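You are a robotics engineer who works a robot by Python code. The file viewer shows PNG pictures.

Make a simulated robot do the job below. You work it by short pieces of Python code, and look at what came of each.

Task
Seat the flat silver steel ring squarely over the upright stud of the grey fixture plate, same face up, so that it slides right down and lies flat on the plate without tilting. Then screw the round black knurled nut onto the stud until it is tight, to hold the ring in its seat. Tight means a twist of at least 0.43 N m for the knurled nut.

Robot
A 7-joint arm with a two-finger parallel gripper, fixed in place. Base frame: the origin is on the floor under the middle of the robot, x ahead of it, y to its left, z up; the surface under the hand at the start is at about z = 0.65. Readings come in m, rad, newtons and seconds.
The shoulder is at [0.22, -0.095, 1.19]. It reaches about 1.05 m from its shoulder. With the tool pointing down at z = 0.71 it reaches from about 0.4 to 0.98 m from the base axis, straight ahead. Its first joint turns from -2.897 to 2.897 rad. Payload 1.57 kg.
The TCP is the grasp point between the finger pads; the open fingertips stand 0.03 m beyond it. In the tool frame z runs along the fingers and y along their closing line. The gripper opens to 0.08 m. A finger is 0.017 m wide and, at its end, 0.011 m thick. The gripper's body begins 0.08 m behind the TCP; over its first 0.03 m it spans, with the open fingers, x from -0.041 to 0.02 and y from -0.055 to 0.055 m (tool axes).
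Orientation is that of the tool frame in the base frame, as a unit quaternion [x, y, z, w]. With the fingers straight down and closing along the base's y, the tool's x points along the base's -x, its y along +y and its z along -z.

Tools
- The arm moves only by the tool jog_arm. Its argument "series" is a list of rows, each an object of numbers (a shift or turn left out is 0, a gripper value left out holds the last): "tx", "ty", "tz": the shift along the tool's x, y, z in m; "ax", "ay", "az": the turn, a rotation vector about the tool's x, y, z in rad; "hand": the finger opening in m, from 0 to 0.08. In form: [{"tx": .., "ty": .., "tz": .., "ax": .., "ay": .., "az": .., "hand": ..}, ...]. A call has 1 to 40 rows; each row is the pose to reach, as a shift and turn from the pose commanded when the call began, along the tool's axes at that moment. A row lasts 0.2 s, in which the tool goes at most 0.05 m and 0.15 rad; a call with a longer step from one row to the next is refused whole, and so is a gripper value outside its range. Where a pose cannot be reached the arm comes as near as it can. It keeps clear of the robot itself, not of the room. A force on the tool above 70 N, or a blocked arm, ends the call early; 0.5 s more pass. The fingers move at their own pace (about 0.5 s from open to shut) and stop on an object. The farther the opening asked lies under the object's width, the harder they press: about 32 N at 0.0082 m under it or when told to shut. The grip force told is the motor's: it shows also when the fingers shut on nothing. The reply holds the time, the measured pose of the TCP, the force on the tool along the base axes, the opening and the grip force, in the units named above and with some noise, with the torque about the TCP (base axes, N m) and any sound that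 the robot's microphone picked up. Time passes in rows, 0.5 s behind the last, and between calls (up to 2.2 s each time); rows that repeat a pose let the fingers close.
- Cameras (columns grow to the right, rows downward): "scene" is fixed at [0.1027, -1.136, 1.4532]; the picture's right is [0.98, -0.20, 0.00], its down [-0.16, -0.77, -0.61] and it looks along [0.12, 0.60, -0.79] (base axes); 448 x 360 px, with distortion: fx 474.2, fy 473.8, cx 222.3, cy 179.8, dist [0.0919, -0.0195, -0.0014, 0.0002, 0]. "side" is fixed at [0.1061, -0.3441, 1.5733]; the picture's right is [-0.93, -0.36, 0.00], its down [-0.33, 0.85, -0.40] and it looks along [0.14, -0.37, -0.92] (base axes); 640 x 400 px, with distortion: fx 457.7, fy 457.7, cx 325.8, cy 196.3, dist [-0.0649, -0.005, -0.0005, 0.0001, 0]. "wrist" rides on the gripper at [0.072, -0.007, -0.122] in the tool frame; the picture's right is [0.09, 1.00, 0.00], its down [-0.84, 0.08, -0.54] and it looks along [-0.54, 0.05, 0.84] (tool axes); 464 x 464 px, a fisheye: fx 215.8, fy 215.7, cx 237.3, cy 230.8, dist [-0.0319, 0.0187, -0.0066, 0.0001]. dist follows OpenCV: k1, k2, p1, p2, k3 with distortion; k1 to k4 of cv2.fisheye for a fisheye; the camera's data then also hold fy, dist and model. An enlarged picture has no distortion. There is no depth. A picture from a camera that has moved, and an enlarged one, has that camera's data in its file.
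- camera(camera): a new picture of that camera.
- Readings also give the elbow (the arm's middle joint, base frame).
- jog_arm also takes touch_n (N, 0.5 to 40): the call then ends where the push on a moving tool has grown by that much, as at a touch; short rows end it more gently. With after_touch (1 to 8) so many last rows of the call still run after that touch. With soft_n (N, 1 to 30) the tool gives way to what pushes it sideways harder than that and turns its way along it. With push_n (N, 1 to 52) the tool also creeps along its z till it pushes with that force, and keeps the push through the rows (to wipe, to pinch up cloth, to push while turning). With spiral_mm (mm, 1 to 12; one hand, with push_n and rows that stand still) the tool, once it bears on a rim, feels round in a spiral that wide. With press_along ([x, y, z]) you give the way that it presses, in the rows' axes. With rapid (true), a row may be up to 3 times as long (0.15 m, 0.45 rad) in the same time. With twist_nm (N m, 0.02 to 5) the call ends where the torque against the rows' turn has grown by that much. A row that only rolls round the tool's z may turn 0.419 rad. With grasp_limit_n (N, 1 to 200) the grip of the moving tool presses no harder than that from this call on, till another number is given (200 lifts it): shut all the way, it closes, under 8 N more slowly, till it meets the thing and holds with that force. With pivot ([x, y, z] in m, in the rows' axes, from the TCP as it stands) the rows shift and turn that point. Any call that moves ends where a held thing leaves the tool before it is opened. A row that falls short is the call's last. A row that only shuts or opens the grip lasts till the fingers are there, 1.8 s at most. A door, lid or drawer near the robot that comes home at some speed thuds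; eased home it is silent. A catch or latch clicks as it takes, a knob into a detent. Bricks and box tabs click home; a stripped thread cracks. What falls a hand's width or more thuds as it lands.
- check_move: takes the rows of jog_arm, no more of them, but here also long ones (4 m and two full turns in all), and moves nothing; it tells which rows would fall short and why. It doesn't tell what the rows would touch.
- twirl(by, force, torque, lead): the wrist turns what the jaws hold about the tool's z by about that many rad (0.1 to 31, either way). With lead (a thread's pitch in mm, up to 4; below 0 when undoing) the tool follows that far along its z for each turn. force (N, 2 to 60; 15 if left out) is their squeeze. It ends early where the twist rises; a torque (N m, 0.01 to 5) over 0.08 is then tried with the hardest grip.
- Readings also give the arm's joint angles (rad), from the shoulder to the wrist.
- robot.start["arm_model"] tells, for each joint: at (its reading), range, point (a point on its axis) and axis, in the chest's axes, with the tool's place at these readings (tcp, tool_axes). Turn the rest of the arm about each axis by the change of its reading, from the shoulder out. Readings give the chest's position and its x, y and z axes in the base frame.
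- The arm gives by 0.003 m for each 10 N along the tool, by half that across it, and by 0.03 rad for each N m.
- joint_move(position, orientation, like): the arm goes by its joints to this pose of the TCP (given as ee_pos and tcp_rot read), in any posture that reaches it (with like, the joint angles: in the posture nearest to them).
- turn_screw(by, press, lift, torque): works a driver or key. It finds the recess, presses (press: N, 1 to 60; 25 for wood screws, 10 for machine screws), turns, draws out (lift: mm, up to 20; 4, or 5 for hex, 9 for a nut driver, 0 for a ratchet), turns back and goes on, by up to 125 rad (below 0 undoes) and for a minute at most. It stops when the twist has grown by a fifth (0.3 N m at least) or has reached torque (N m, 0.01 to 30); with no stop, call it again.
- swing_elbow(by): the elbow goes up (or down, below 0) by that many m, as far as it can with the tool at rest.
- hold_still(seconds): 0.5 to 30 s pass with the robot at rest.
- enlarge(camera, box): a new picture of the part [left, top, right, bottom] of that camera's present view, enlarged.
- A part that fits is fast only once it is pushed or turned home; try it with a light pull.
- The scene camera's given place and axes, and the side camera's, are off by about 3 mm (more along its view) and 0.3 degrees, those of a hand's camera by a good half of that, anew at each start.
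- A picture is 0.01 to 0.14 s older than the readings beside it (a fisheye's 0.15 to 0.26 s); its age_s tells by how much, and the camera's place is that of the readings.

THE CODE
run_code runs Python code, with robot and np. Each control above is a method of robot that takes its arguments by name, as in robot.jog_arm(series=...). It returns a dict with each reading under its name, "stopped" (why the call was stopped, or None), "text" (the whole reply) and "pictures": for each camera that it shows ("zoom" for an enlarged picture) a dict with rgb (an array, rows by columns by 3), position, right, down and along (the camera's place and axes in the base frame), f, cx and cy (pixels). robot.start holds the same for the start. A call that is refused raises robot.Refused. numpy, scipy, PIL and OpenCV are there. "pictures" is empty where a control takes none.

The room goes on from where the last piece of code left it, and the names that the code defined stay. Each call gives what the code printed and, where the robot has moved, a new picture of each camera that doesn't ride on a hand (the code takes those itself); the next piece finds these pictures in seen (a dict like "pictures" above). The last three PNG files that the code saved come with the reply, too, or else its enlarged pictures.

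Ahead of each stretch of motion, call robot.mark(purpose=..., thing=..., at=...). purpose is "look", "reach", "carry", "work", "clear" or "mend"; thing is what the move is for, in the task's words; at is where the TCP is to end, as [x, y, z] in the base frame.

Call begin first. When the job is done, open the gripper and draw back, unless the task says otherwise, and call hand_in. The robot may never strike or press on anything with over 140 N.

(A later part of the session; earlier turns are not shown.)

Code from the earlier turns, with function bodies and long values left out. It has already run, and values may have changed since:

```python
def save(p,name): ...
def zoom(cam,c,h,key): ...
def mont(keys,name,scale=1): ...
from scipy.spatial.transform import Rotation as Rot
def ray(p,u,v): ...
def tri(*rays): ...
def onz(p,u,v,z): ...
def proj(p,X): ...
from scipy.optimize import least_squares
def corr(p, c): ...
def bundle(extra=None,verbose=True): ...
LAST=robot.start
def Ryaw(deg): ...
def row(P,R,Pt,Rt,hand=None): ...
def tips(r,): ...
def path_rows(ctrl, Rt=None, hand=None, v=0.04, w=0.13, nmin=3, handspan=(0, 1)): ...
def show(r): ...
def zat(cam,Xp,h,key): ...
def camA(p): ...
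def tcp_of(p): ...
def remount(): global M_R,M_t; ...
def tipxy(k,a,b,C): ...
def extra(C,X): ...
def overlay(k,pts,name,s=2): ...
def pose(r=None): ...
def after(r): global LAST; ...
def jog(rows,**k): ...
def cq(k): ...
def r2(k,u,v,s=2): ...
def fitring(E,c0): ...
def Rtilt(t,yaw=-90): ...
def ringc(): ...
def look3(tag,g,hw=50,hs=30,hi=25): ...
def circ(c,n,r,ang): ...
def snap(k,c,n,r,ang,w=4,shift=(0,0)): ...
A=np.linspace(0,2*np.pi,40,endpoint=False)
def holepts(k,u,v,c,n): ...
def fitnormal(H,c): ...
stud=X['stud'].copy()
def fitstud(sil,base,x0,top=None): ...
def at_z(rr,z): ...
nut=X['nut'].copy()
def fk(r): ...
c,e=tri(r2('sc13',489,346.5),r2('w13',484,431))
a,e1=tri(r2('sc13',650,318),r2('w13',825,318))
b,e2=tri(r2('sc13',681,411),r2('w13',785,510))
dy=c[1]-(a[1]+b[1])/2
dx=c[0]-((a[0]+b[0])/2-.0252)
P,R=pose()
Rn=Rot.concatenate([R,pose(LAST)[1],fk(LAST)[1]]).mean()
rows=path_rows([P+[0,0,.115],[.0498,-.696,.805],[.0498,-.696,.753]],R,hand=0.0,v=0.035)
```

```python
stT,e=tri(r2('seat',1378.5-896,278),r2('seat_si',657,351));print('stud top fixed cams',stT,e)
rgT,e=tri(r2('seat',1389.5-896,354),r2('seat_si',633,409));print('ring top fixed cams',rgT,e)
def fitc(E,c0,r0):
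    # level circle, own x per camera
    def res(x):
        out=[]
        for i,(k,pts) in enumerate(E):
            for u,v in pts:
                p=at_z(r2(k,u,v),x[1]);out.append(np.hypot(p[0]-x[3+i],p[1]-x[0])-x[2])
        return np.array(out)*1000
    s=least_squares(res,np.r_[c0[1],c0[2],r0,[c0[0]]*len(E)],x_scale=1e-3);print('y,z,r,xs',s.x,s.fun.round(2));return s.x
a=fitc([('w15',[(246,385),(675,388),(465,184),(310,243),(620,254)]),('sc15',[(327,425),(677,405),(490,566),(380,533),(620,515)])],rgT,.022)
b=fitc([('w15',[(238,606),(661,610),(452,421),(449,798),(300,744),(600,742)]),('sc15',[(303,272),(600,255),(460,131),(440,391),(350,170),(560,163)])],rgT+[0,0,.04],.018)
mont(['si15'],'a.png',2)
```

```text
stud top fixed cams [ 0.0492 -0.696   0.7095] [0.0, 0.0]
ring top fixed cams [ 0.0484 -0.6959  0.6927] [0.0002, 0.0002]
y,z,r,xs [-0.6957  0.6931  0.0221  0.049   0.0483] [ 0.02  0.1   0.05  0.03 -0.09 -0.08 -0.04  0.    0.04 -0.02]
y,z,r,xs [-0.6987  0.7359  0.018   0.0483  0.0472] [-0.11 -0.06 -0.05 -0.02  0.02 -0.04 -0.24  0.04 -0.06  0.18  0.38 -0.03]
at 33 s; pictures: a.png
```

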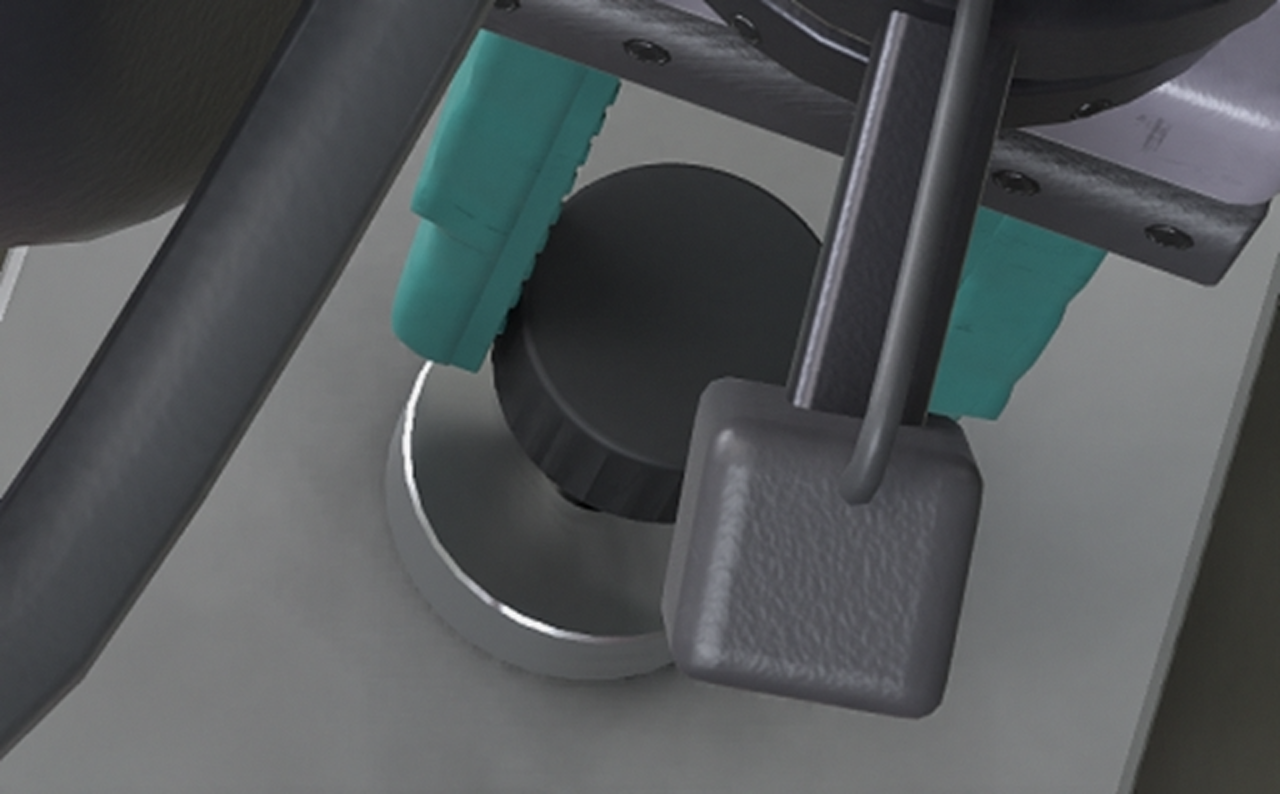

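```python
b=fitc([('si15',[(675,162),(570,200),(800,219),(640,462),(535,385)]),('sc15',[(303,272),(600,255),(460,131),(440,391),(350,170),(560,163)])],rgT+[0,0,.04],.018)
P,R=pose()
r=jog(path_rows([P+[.0013,.0023,-.003],P+[.0013,.0023,-.0065]],R,hand=0.0,nmin=4))
def nutfit(tag,c0,verbose=True):
    # top outline of the nut: the far arc in each view stands against the light plate
    E=[]
    for k,a0,a1 in (('w'+tag,215,325),('sc'+tag,35,145)):
        ang=np.radians(np.linspace(a0,a1,15));E.append((k,snap(k,c0,[0,0,1],.018,ang,12)))
    return E
look3('16',np.array([.0495,-.696,.712]),50,25,22)
```

```text
y,z,r,xs [-0.6983  0.7352  0.018   0.0476  0.0472] [ 0.15 -0.36 -0.02 -0.32  0.36 -0.26  0.03 -0.07  0.17  0.36 -0.04]
t 34.2 P [ 0.0492 -0.6941  0.7447] z [ 0.      0.0028 -1.    ] yaw -90.2 F [-0.2, 0.0, -0.8] T [0.02, -0.01, -0.04] open 0.0354 g 15.0 stop None q [1.723, 1.225, -0.187, 1.491, 0.265, 0.538, -0.714]
   cam pose [ 0.0513 -0.6958  0.7456] [-0.002  0.003 -1.   ]
    joints allow a turn about the tool's z of: [4.538, -3.142]
at 34 s; pictures: scene, side, a.png, b.png, c.png
```

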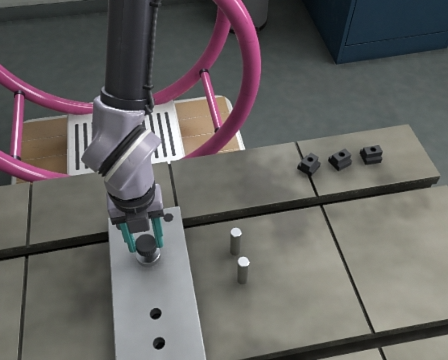

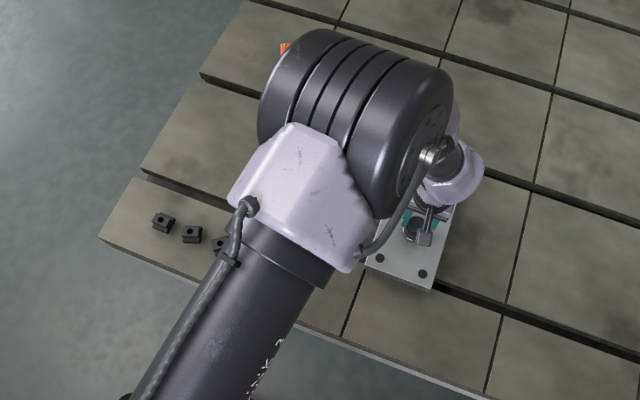

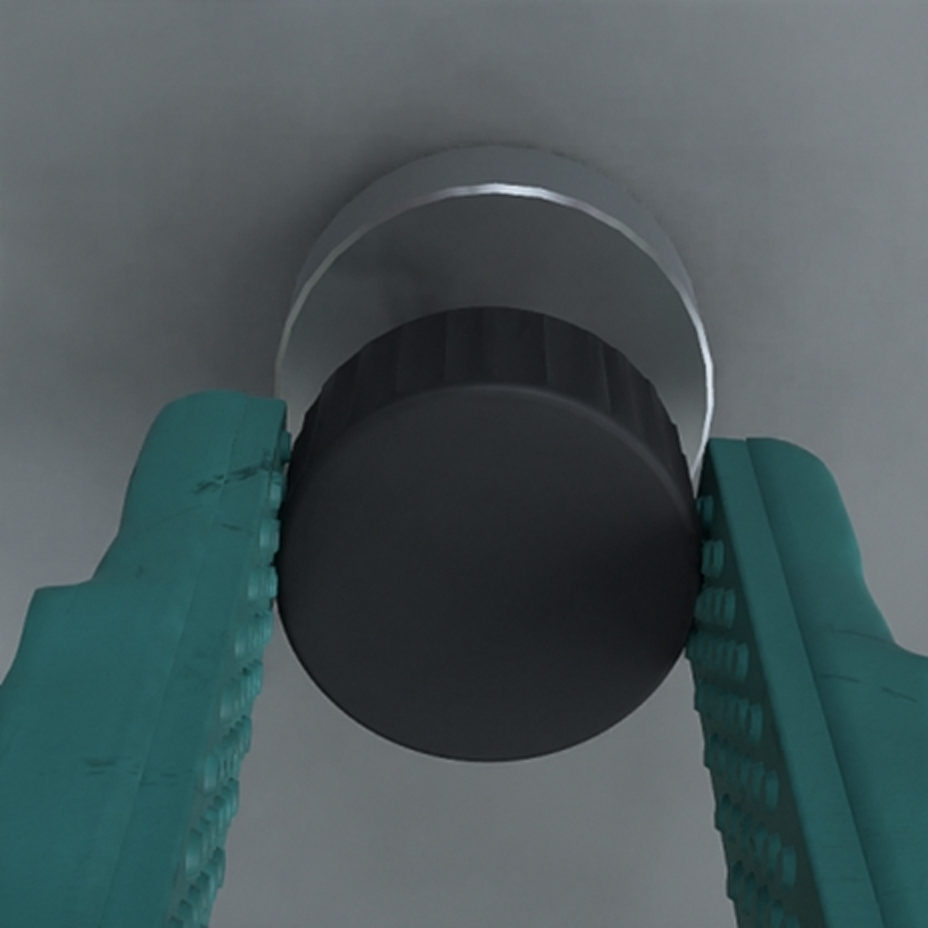

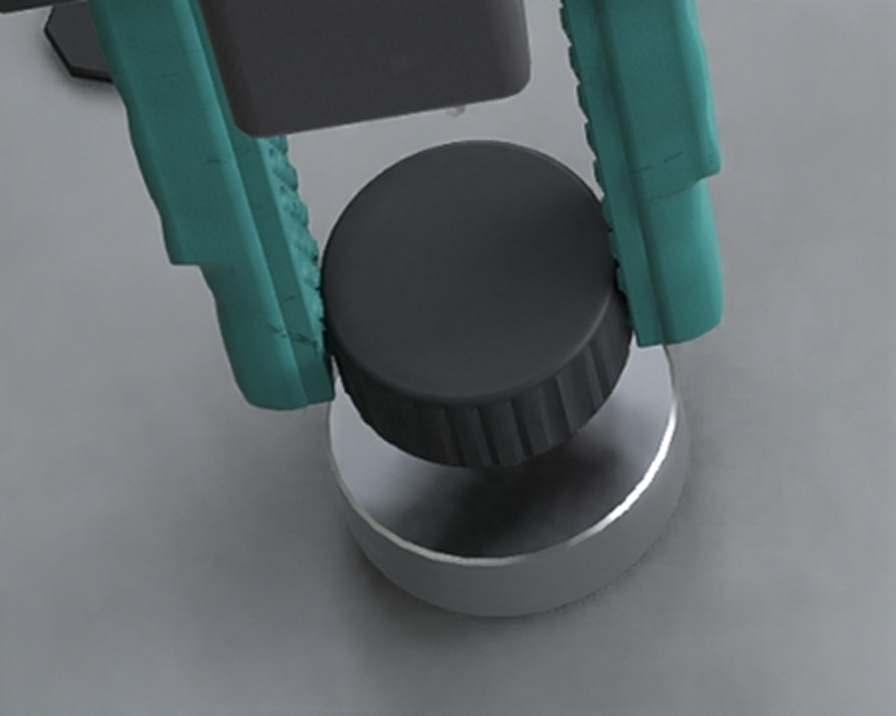

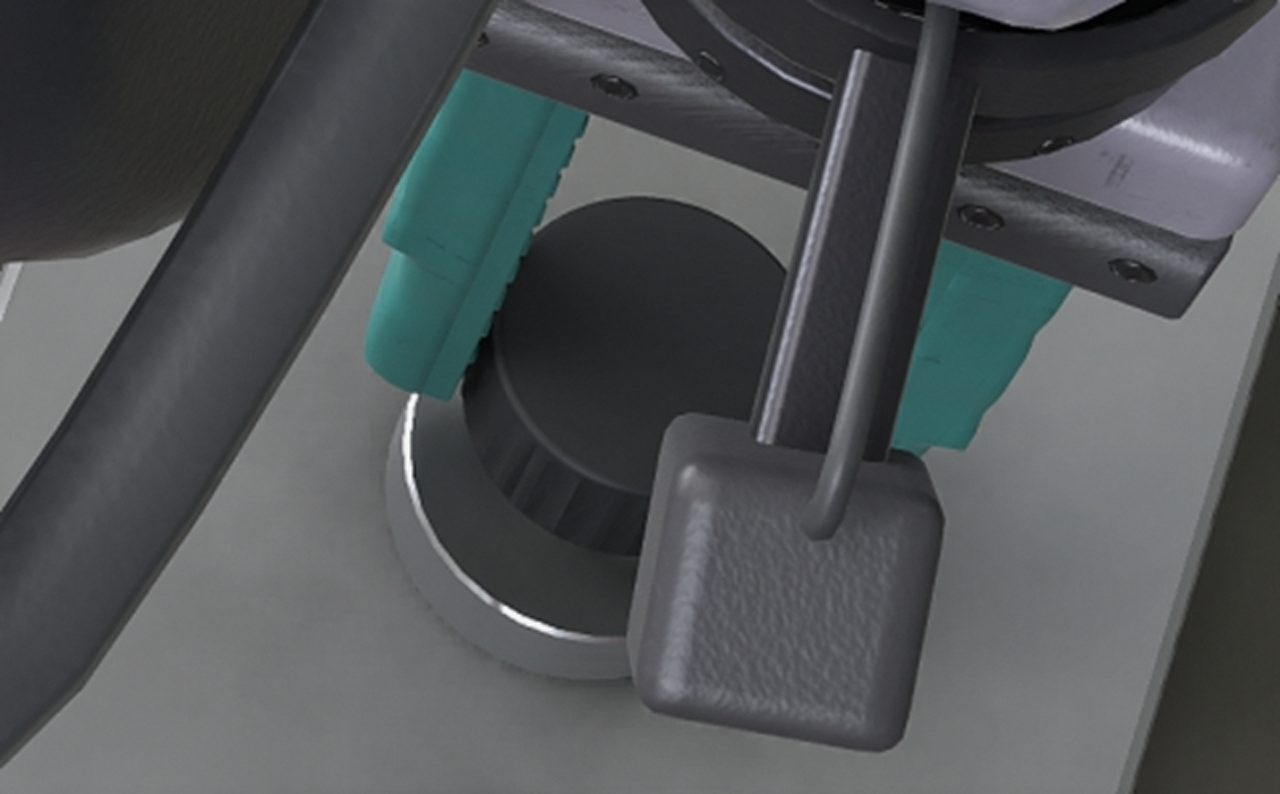

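```python
b=fitc([('si16',[(642,196),(540,231),(766,251),(608,492),(505,416)]),('sc16',[(322,280),(617,263),(478,140),(458,398),(369,178),(577,171)])],rgT+[0,0,.04],.018)
off=np.array([stT[0]-b[3:].mean(),stT[1]-b[0],0]);print(off)
if np.linalg.norm(off)<.0012:
    P,R=pose()
    robot.mark(purpose='work',thing='round black knurled nut',at=list(P+[0,0,-.006]))
    r=jog([row(P,R,P+off*.7+[0,0,-d/1000],R,0.0) for d in (1,2,3,4,5,6,7,8,9,10,11,12,13,14)],touch_n=6)
    look3('17',np.array([.0495,-.696,.712]),50,25,22)
```

```text
y,z,r,xs [-0.696   0.729   0.018   0.0493  0.0488] [ 0.   -0.28 -0.1  -0.41  0.26 -0.18  0.09 -0.09  0.24  0.42  0.03]
[0.0002 0.     0.    ]
t 35.3 P [ 0.0501 -0.6938  0.7431] z [ 0.0014  0.0042 -1.    ] yaw -90.0 F [2.4, 1.9, -1.4] T [0.03, -0.04, -0.01] open 0.0354 g 15.4 stop stopped in row 3: the force on the tool changed by as much as was asked; the commanded pose now lies on the row's line, as far along as the tool got q [1.723, 1.227, -0.187, 1.489, 0.264, 0.541, -0.714]
   cam pose [ 0.0516 -0.6942  0.7445] [ 0.0017  0.0021 -1.    ]
    joints allow a turn about the tool's z of: [4.538, -3.142]
    stopped in row 3: the force on the tool changed by as much as was asked; the commanded pose now lies on the row's line, as far along as the tool got
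at 35 s; pictures: scene, side, a.png, b.png, c.png
```

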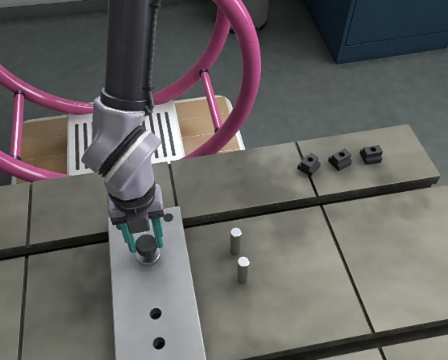

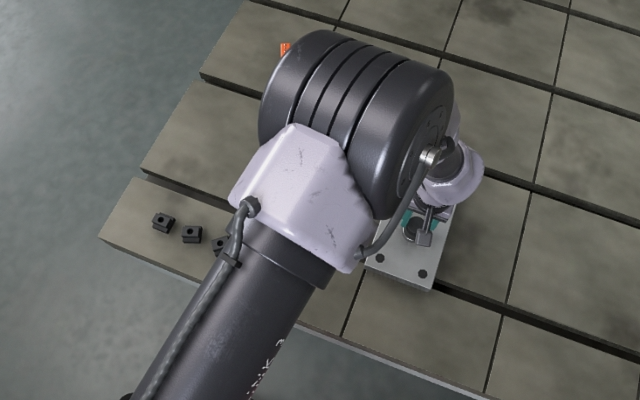

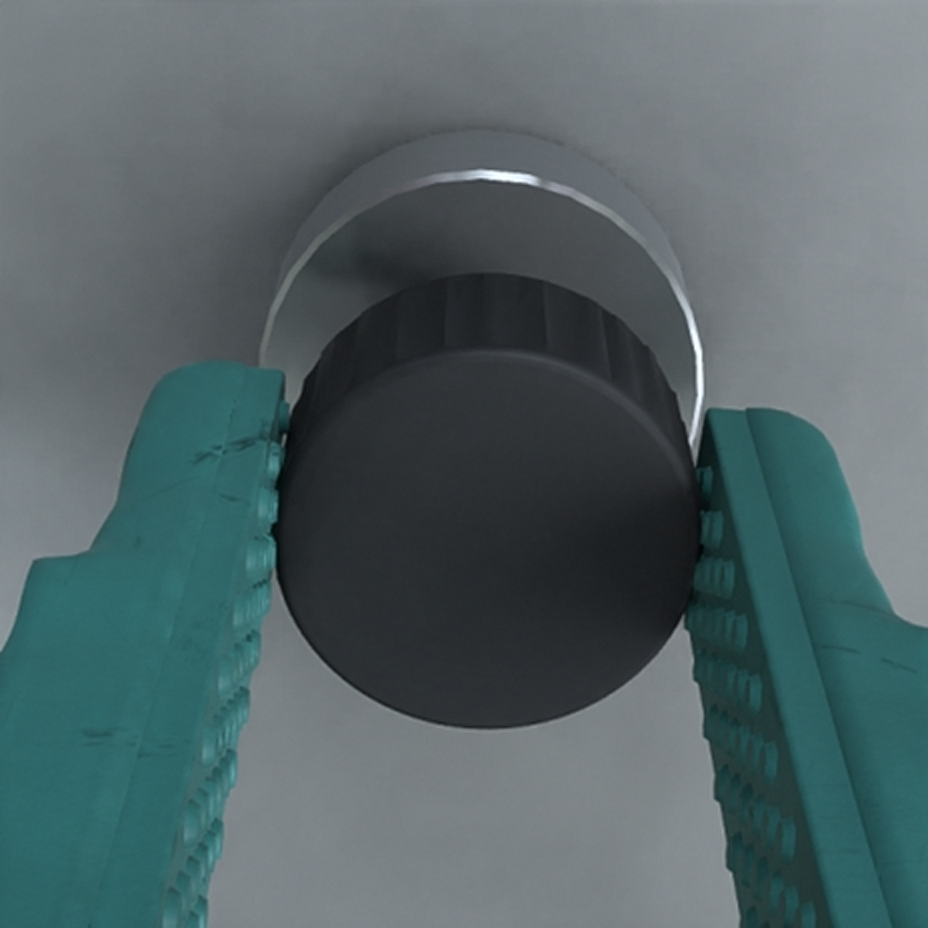

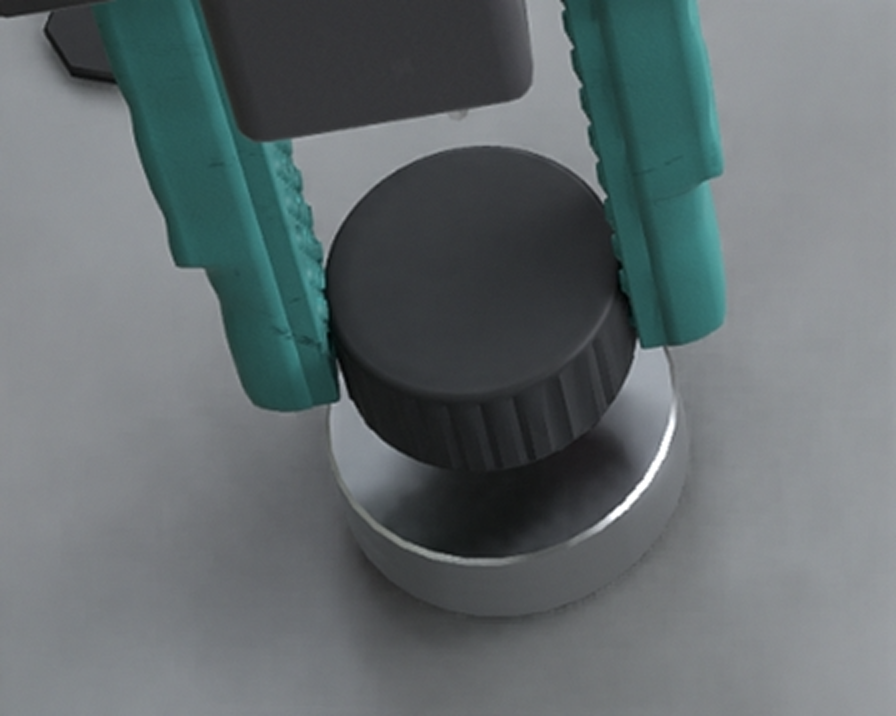

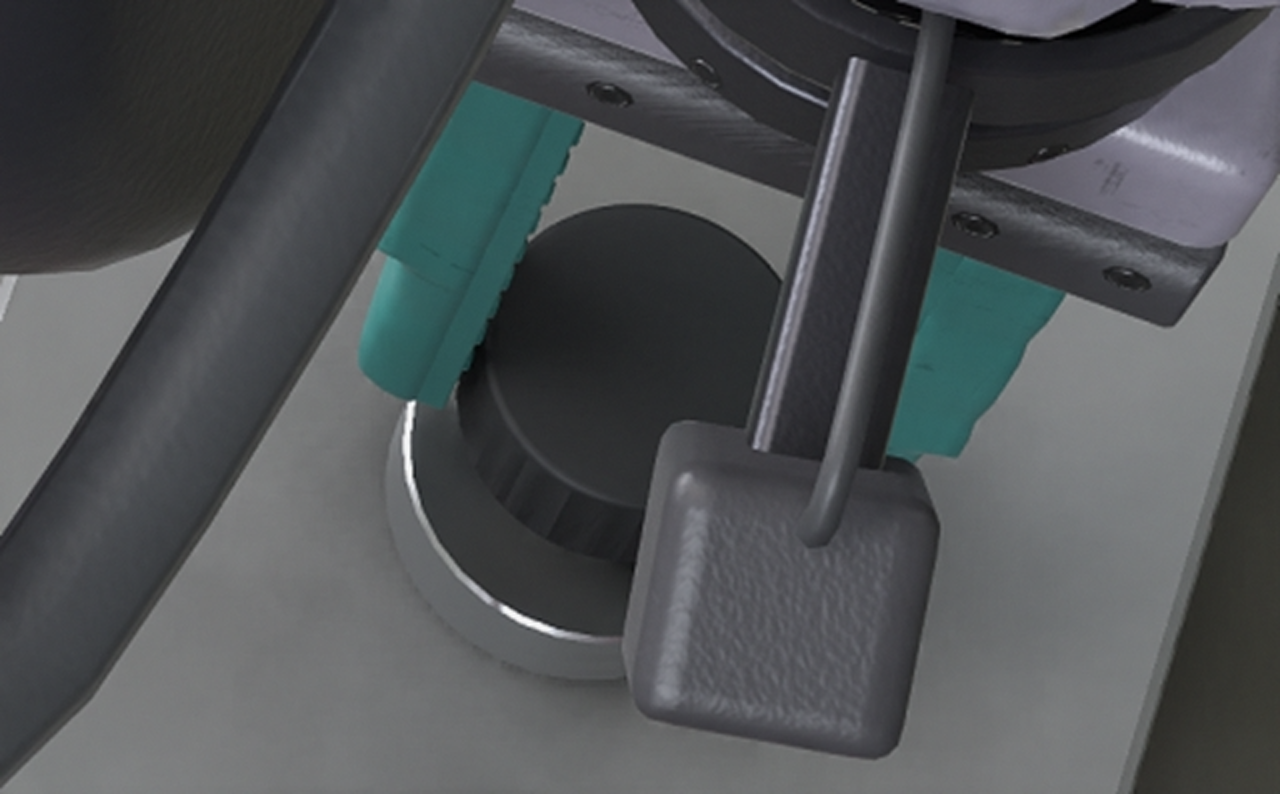

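```python
b=fitc([('si17',[(637,204),(535,238),(760,259),(604,503),(499,426)]),('sc17',[(326,283),(621,266),(483,145),(463,400),(373,183),(582,176)])],rgT+[0,0,.04],.018)
a1,e1=tri(r2('sc17',641,349),r2('w17',685,620));print(a1,e1,at_z(r2('si17',447,408),a1[2]),at_z(r2('w17',708,408),a1[2]),at_z(r2('sc17',339,403),a1[2]))
print(tri(r2('sc17',473.5,273),r2('w17',487,536)))
z_start=fk(LAST)[0][2];print(z_start)
robot.mark(purpose='work',thing='round black knurled nut',at=[.05,-.695,.728])
angs=[.1,.3,.55,.85,1.15,1.45,1.75,2.05,2.35,2.65,2.9,3.05,3.14]
r=jog([dict(az=a_,hand=0.0) for a_ in angs],push_n=4,twist_nm=0.25)
print(fk(LAST)[0])
look3('18',np.array([.0495,-.696,.712]),50,25,22)
```

```text
y,z,r,xs [-0.6956  0.7272  0.018   0.0496  0.0491] [ 0.09 -0.25  0.03 -0.22  0.28 -0.13  0.09 -0.24  0.01  0.33  0.02]
[ 0.069  -0.7055  0.719 ] [0.0014, 0.0014] [ 0.0676 -0.6853  0.719 ] [ 0.0693 -0.6845  0.719 ] [ 0.0306 -0.7059  0.719 ]
(array([ 0.0502, -0.695 ,  0.7258]), [0.0012, 0.0012])
0.7465410165118381
t 38.3 P [ 0.0489 -0.6953  0.7423] z [ 0.     -0.0028 -1.    ] yaw 90.2 F [2.1, -0.1, 2.7] T [0.0, 0.0, 0.04] open 0.0354 g 15.3 stop None q [1.326, 1.447, -0.829, 1.485, 1.072, 0.997, 1.766]
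   cam pose [ 0.0509 -0.6971  0.7439] [ 0.0036 -0.0029 -1.    ]
    joints allow a turn about the tool's z of: [1.396, -6.283]
[ 0.0503 -0.6938  0.7461]
at 38 s; pictures: scene, side, a.png, b.png, c.png
```

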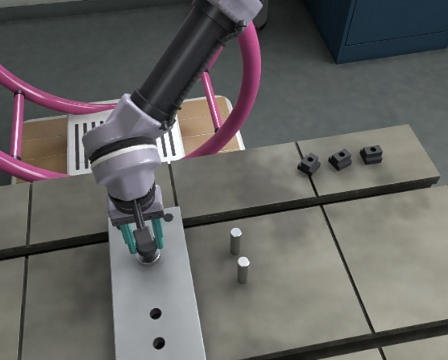

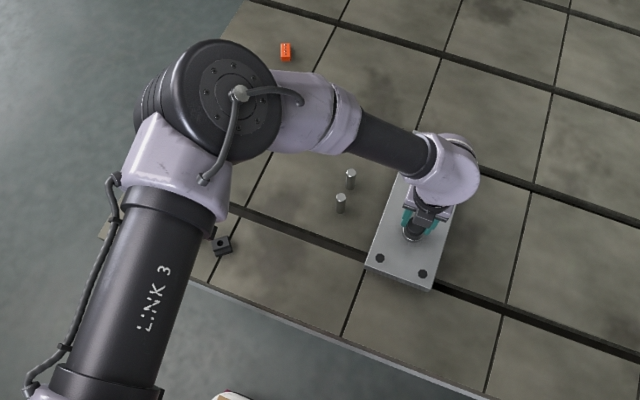

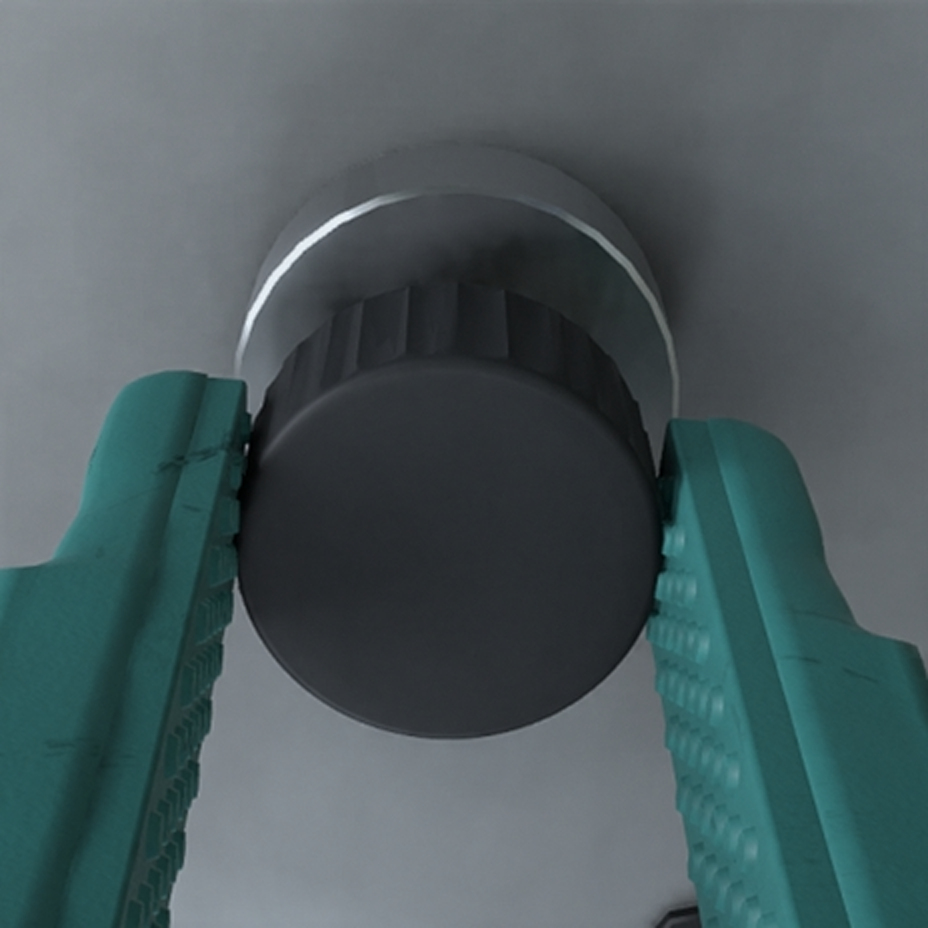

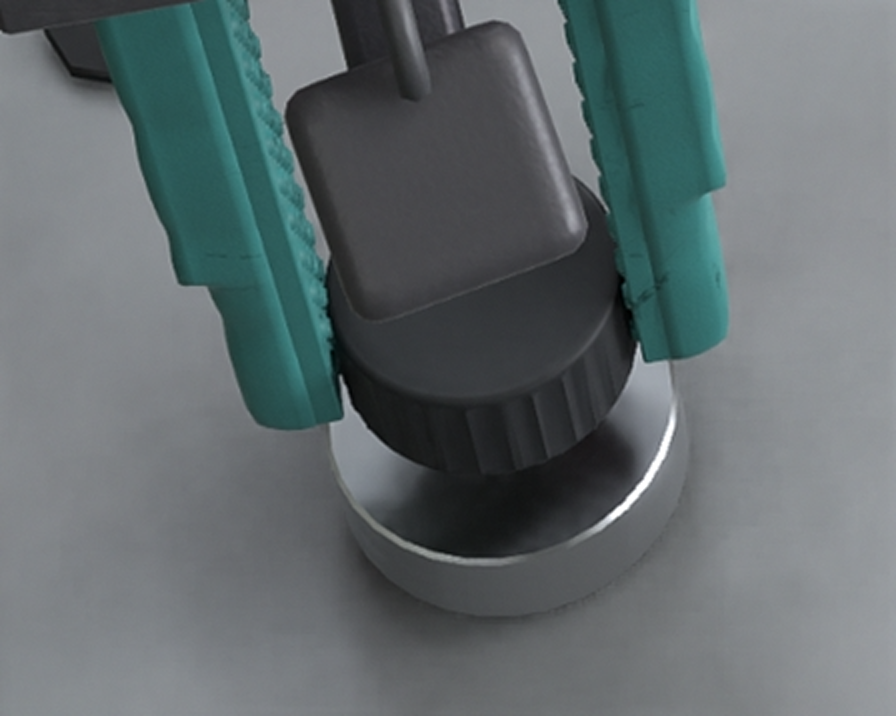

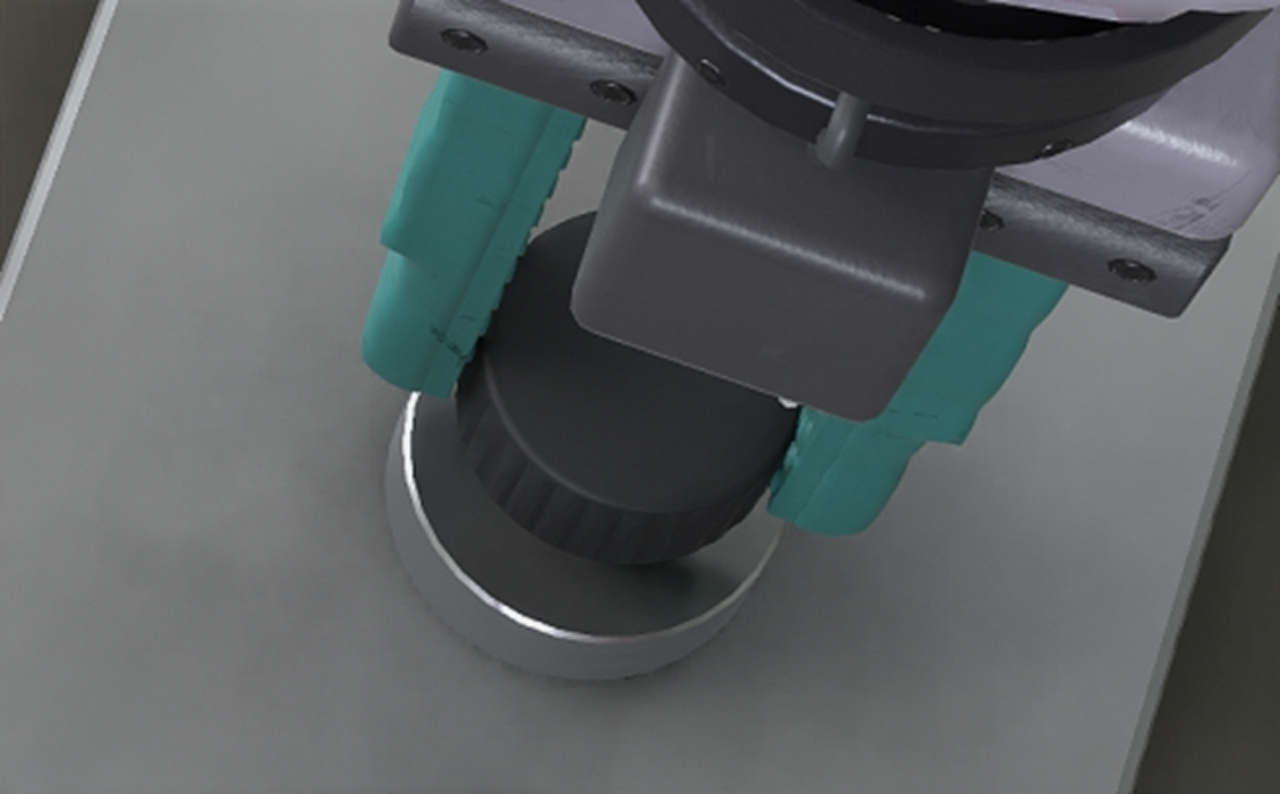

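```python
print(LAST['elbow'])
r=jog([dict(tz=-d/1000,hand=0.0) for d in (1,1.8,2.4,2.4,2.4)])
print(fk(LAST)[0])
zat('scene',np.array([.0495,-.696,.712]),25,'sc19');mont(['sc17','sc18','sc19'],'a.png',1.3)
```

```text
[0.2962, -0.5244, 1.2144]
t 39.4 P [ 0.0489 -0.6952  0.7423] z [ 0.0028 -0.0028 -1.    ] yaw 90.2 F [2.7, -3.2, -4.0] T [-0.03, 0.03, -0.02] open 0.0354 g 15.6 stop None q [1.326, 1.447, -0.829, 1.487, 1.073, 0.997, 1.765]
   cam pose [ 0.0509 -0.6971  0.7439] [ 0.0039 -0.0031 -1.    ]
    mean force: [3.43, -2.49, -4.8]
    joints allow a turn about the tool's z of: [1.396, -6.283]
[ 0.0501 -0.6932  0.7457]
at 39 s; pictures: scene, side, a.png
```

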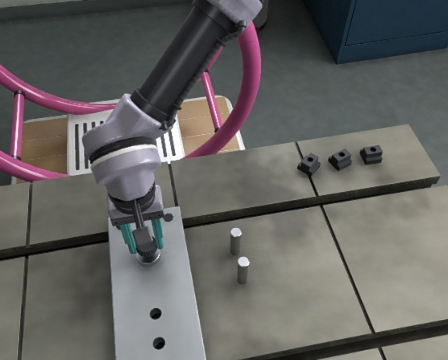

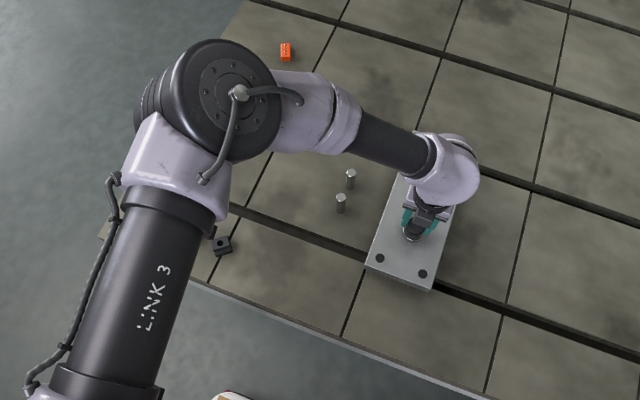

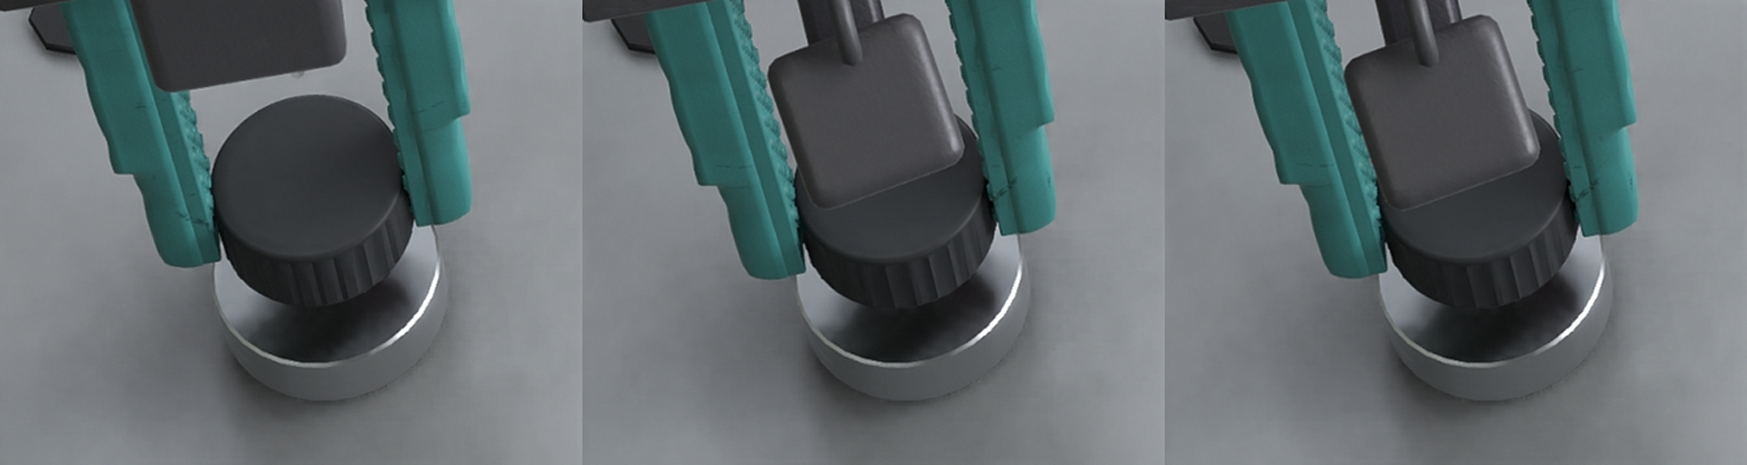

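```python
P,R=pose()
robot.mark(purpose='work',thing='round black knurled nut',at=[.05,-.695,.728])
r=jog([row(P,R,P+[.0003,0,-.0018],R,0.032)],grasp_limit_n=200)
r=after(robot.twirl(by=12.6,force=15,torque=0.6,lead=1.75))
print(fk(LAST)[0],LAST['elbow'])
look3('20',np.array([.0495,-.696,.712]),50,25,22)
```

```text
t 39.8 P [ 0.0489 -0.6952  0.7423] z [ 0.     -0.0028 -1.    ] yaw 90.0 F [2.6, -1.1, 1.1] T [0.03, 0.01, 0.02] open 0.0354 g 14.9 stop None q [1.326, 1.447, -0.829, 1.487, 1.073, 0.997, 1.766]
   cam pose [ 0.0508 -0.6971  0.7439] [ 0.0035 -0.0032 -1.    ]
    joints allow a turn about the tool's z of: [1.396, -6.283]
t 72.5 P [ 0.05   -0.6939  0.7397] z [ 0.0184 -0.0017 -0.9998] yaw 88.1 F [0.1, 0.4, 0.1] T [-0.01, -0.04, 0.02] open 0.0544 g 0.0 stop None q [1.339, 1.447, -0.817, 1.48, 1.066, 1.004, 1.796]
   cam pose [ 0.0501 -0.6949  0.7405] [ 0.0174 -0.0005 -0.9998]
    mean force: [-0.52, -0.63, -1.42]
    fingers rolled: 12.601
    strokes: 5
[ 0.0502 -0.6919  0.7429] [0.2908, -0.5259, 1.216]
at 72 s; pictures: scene, side, a.png, b.png, c.png
```

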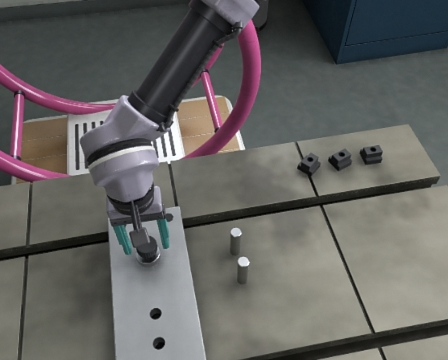

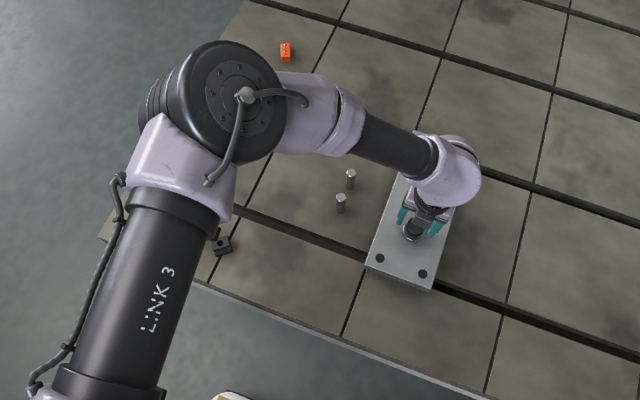

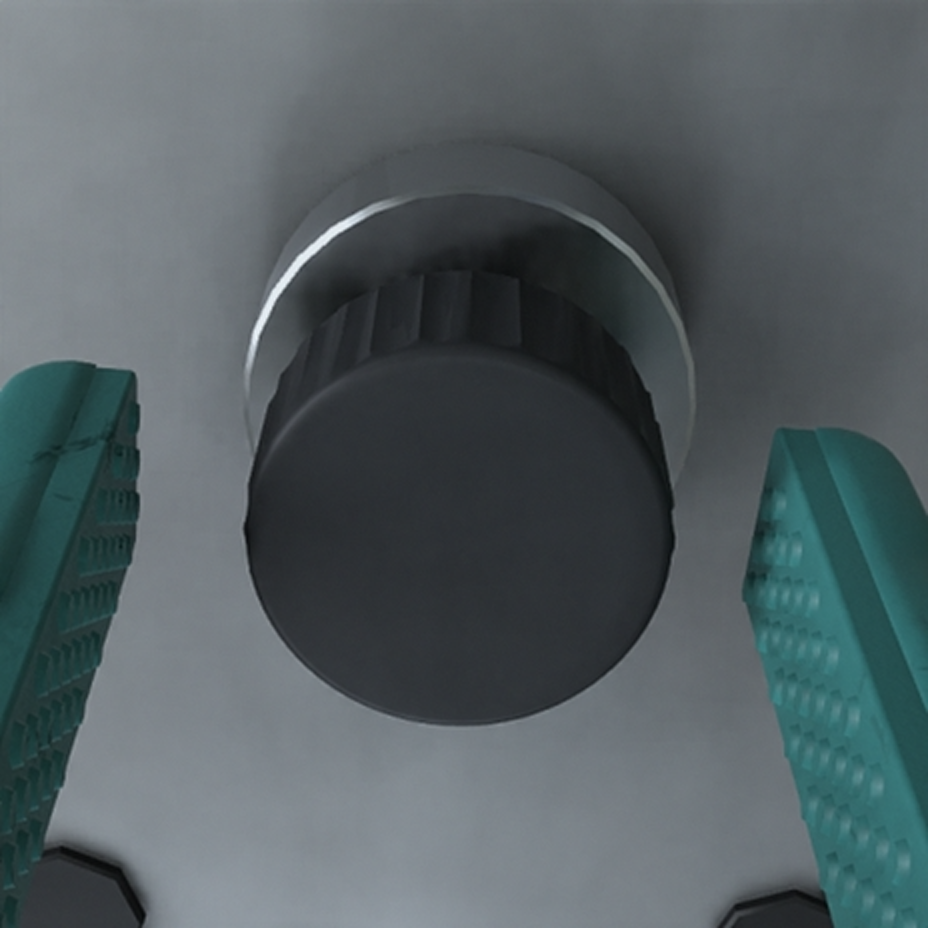

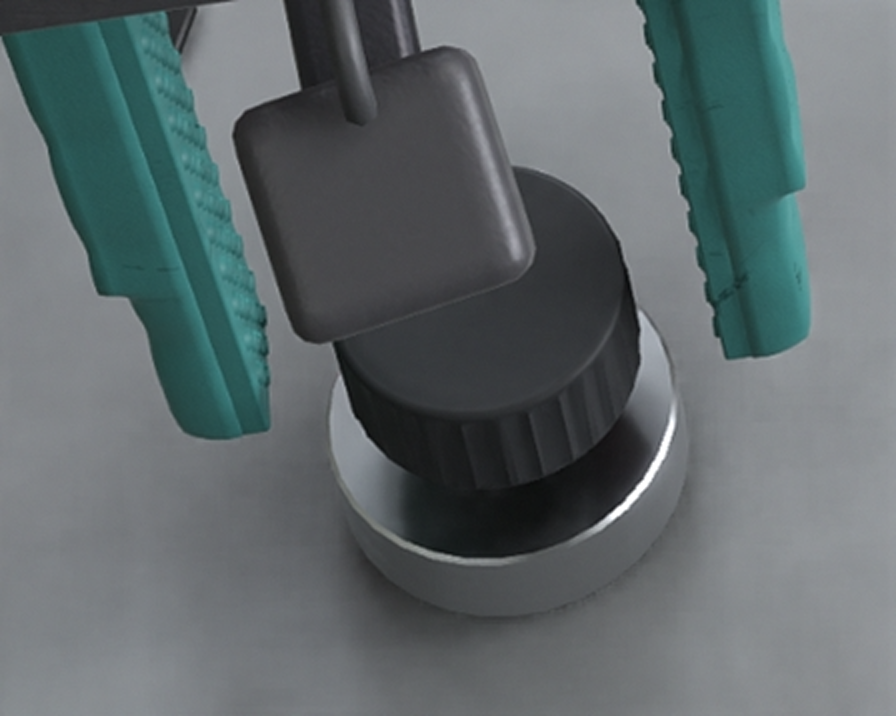

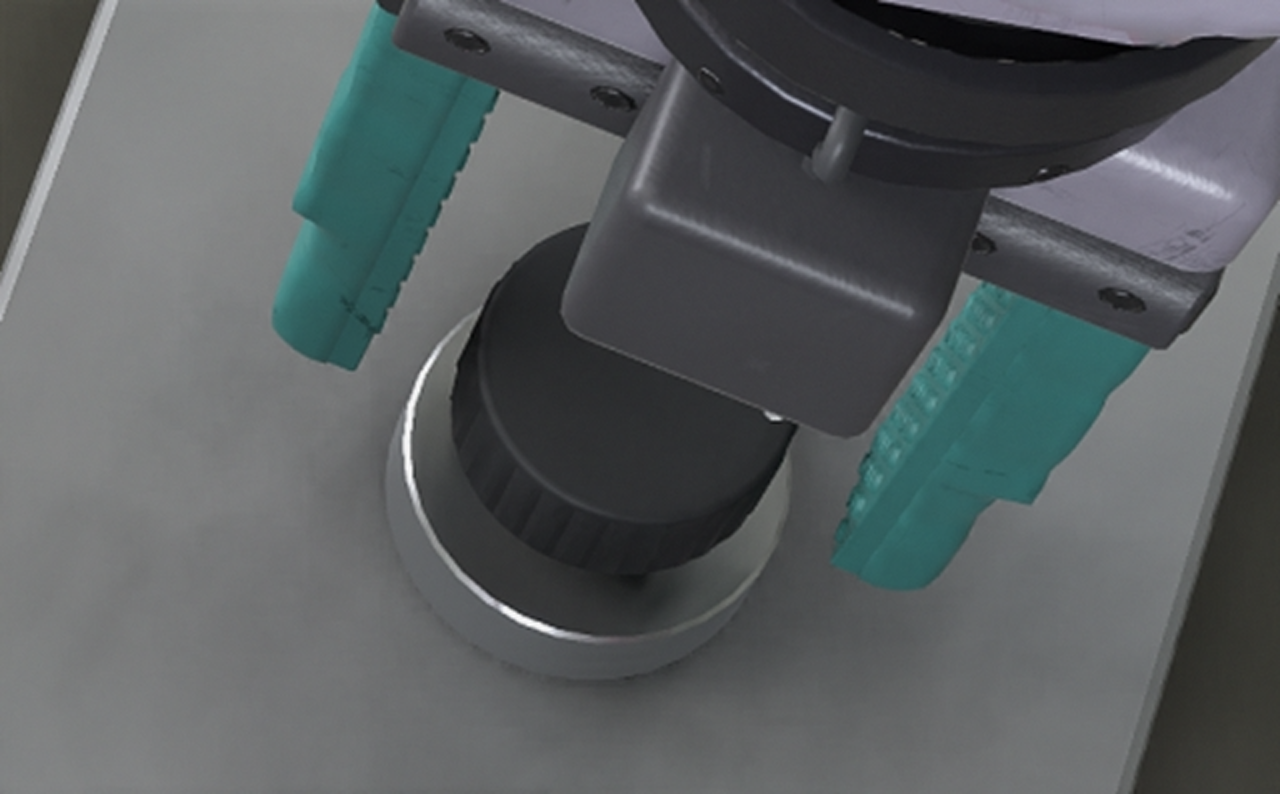

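```python
def nutz(k,u,v):
    # lowest point of the nut's top outline in the scene view -> height of its top
    zs=np.linspace(.70,.735,351);vs=[(proj(cq(k),circ([stT[0],stT[1],z],[0,0,1],.018,np.linspace(3.5,5.5,60)))[:,1].max()+.5)*2-.5 for z in zs]
    return zs[np.argmin(np.abs(np.array(vs)-v))]
print(nutz('sc17',0,400),nutz('sc18',0,405),nutz('sc20',0,420))
def upright(hand=0.044,dz=0.0):
    P,R=pose();Rm=Rot.concatenate([R,pose(LAST)[1],fk(LAST)[1]]).mean();z=Rm.apply([0,0,1])
    Q=Rot.from_rotvec(np.cross(z,[0,0,-1]));Rt=Q*Rm
    Pt=P+Rm.apply([0,0,.024])-Rt.apply([0,0,.024])+[0,0,dz]
    return jog([row(P,Rm,Pt,Rt,hand)])
upright()
r=after(robot.twirl(by=25,force=15,torque=0.6,lead=1.75))
print(fk(LAST)[0],LAST['elbow'])
look3('21',np.array([.0495,-.696,.712]),50,25,22)
```

```text
0.7279 0.7267 0.723
t 73.1 P [ 0.0502 -0.696   0.7406] z [-0.0013  0.0043 -1.    ] yaw 88.2 F [0.2, -0.4, -0.1] T [0.01, 0.01, -0.02] open 0.0442 g 0.0 stop None q [1.328, 1.454, -0.827, 1.477, 1.061, 0.997, 1.813]
   cam pose [ 0.0503 -0.6957  0.7405] [-0.0005  0.0043 -1.    ]
    joints allow a turn about the tool's z of: [1.396, -6.283]
t 135.2 P [ 0.0497 -0.6955  0.7359] z [-0.0003  0.0056 -1.    ] yaw 95.3 F [0.0, -0.6, 0.2] T [0.04, -0.02, -0.02] open 0.0541 g 0.1 stop None q [1.346, 1.449, -0.799, 1.47, 1.047, 0.969, 1.705]
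   cam pose [ 0.0497 -0.6962  0.7354] [ 0.0005  0.0049 -1.    ]
    mean force: [0.29, 1.54, -1.19]
    fingers rolled: 24.993
    strokes: 9
[ 0.0484 -0.692   0.7374] [0.2885, -0.5252, 1.2155]
at 135 s; pictures: scene, side, a.png, b.png, c.png
```

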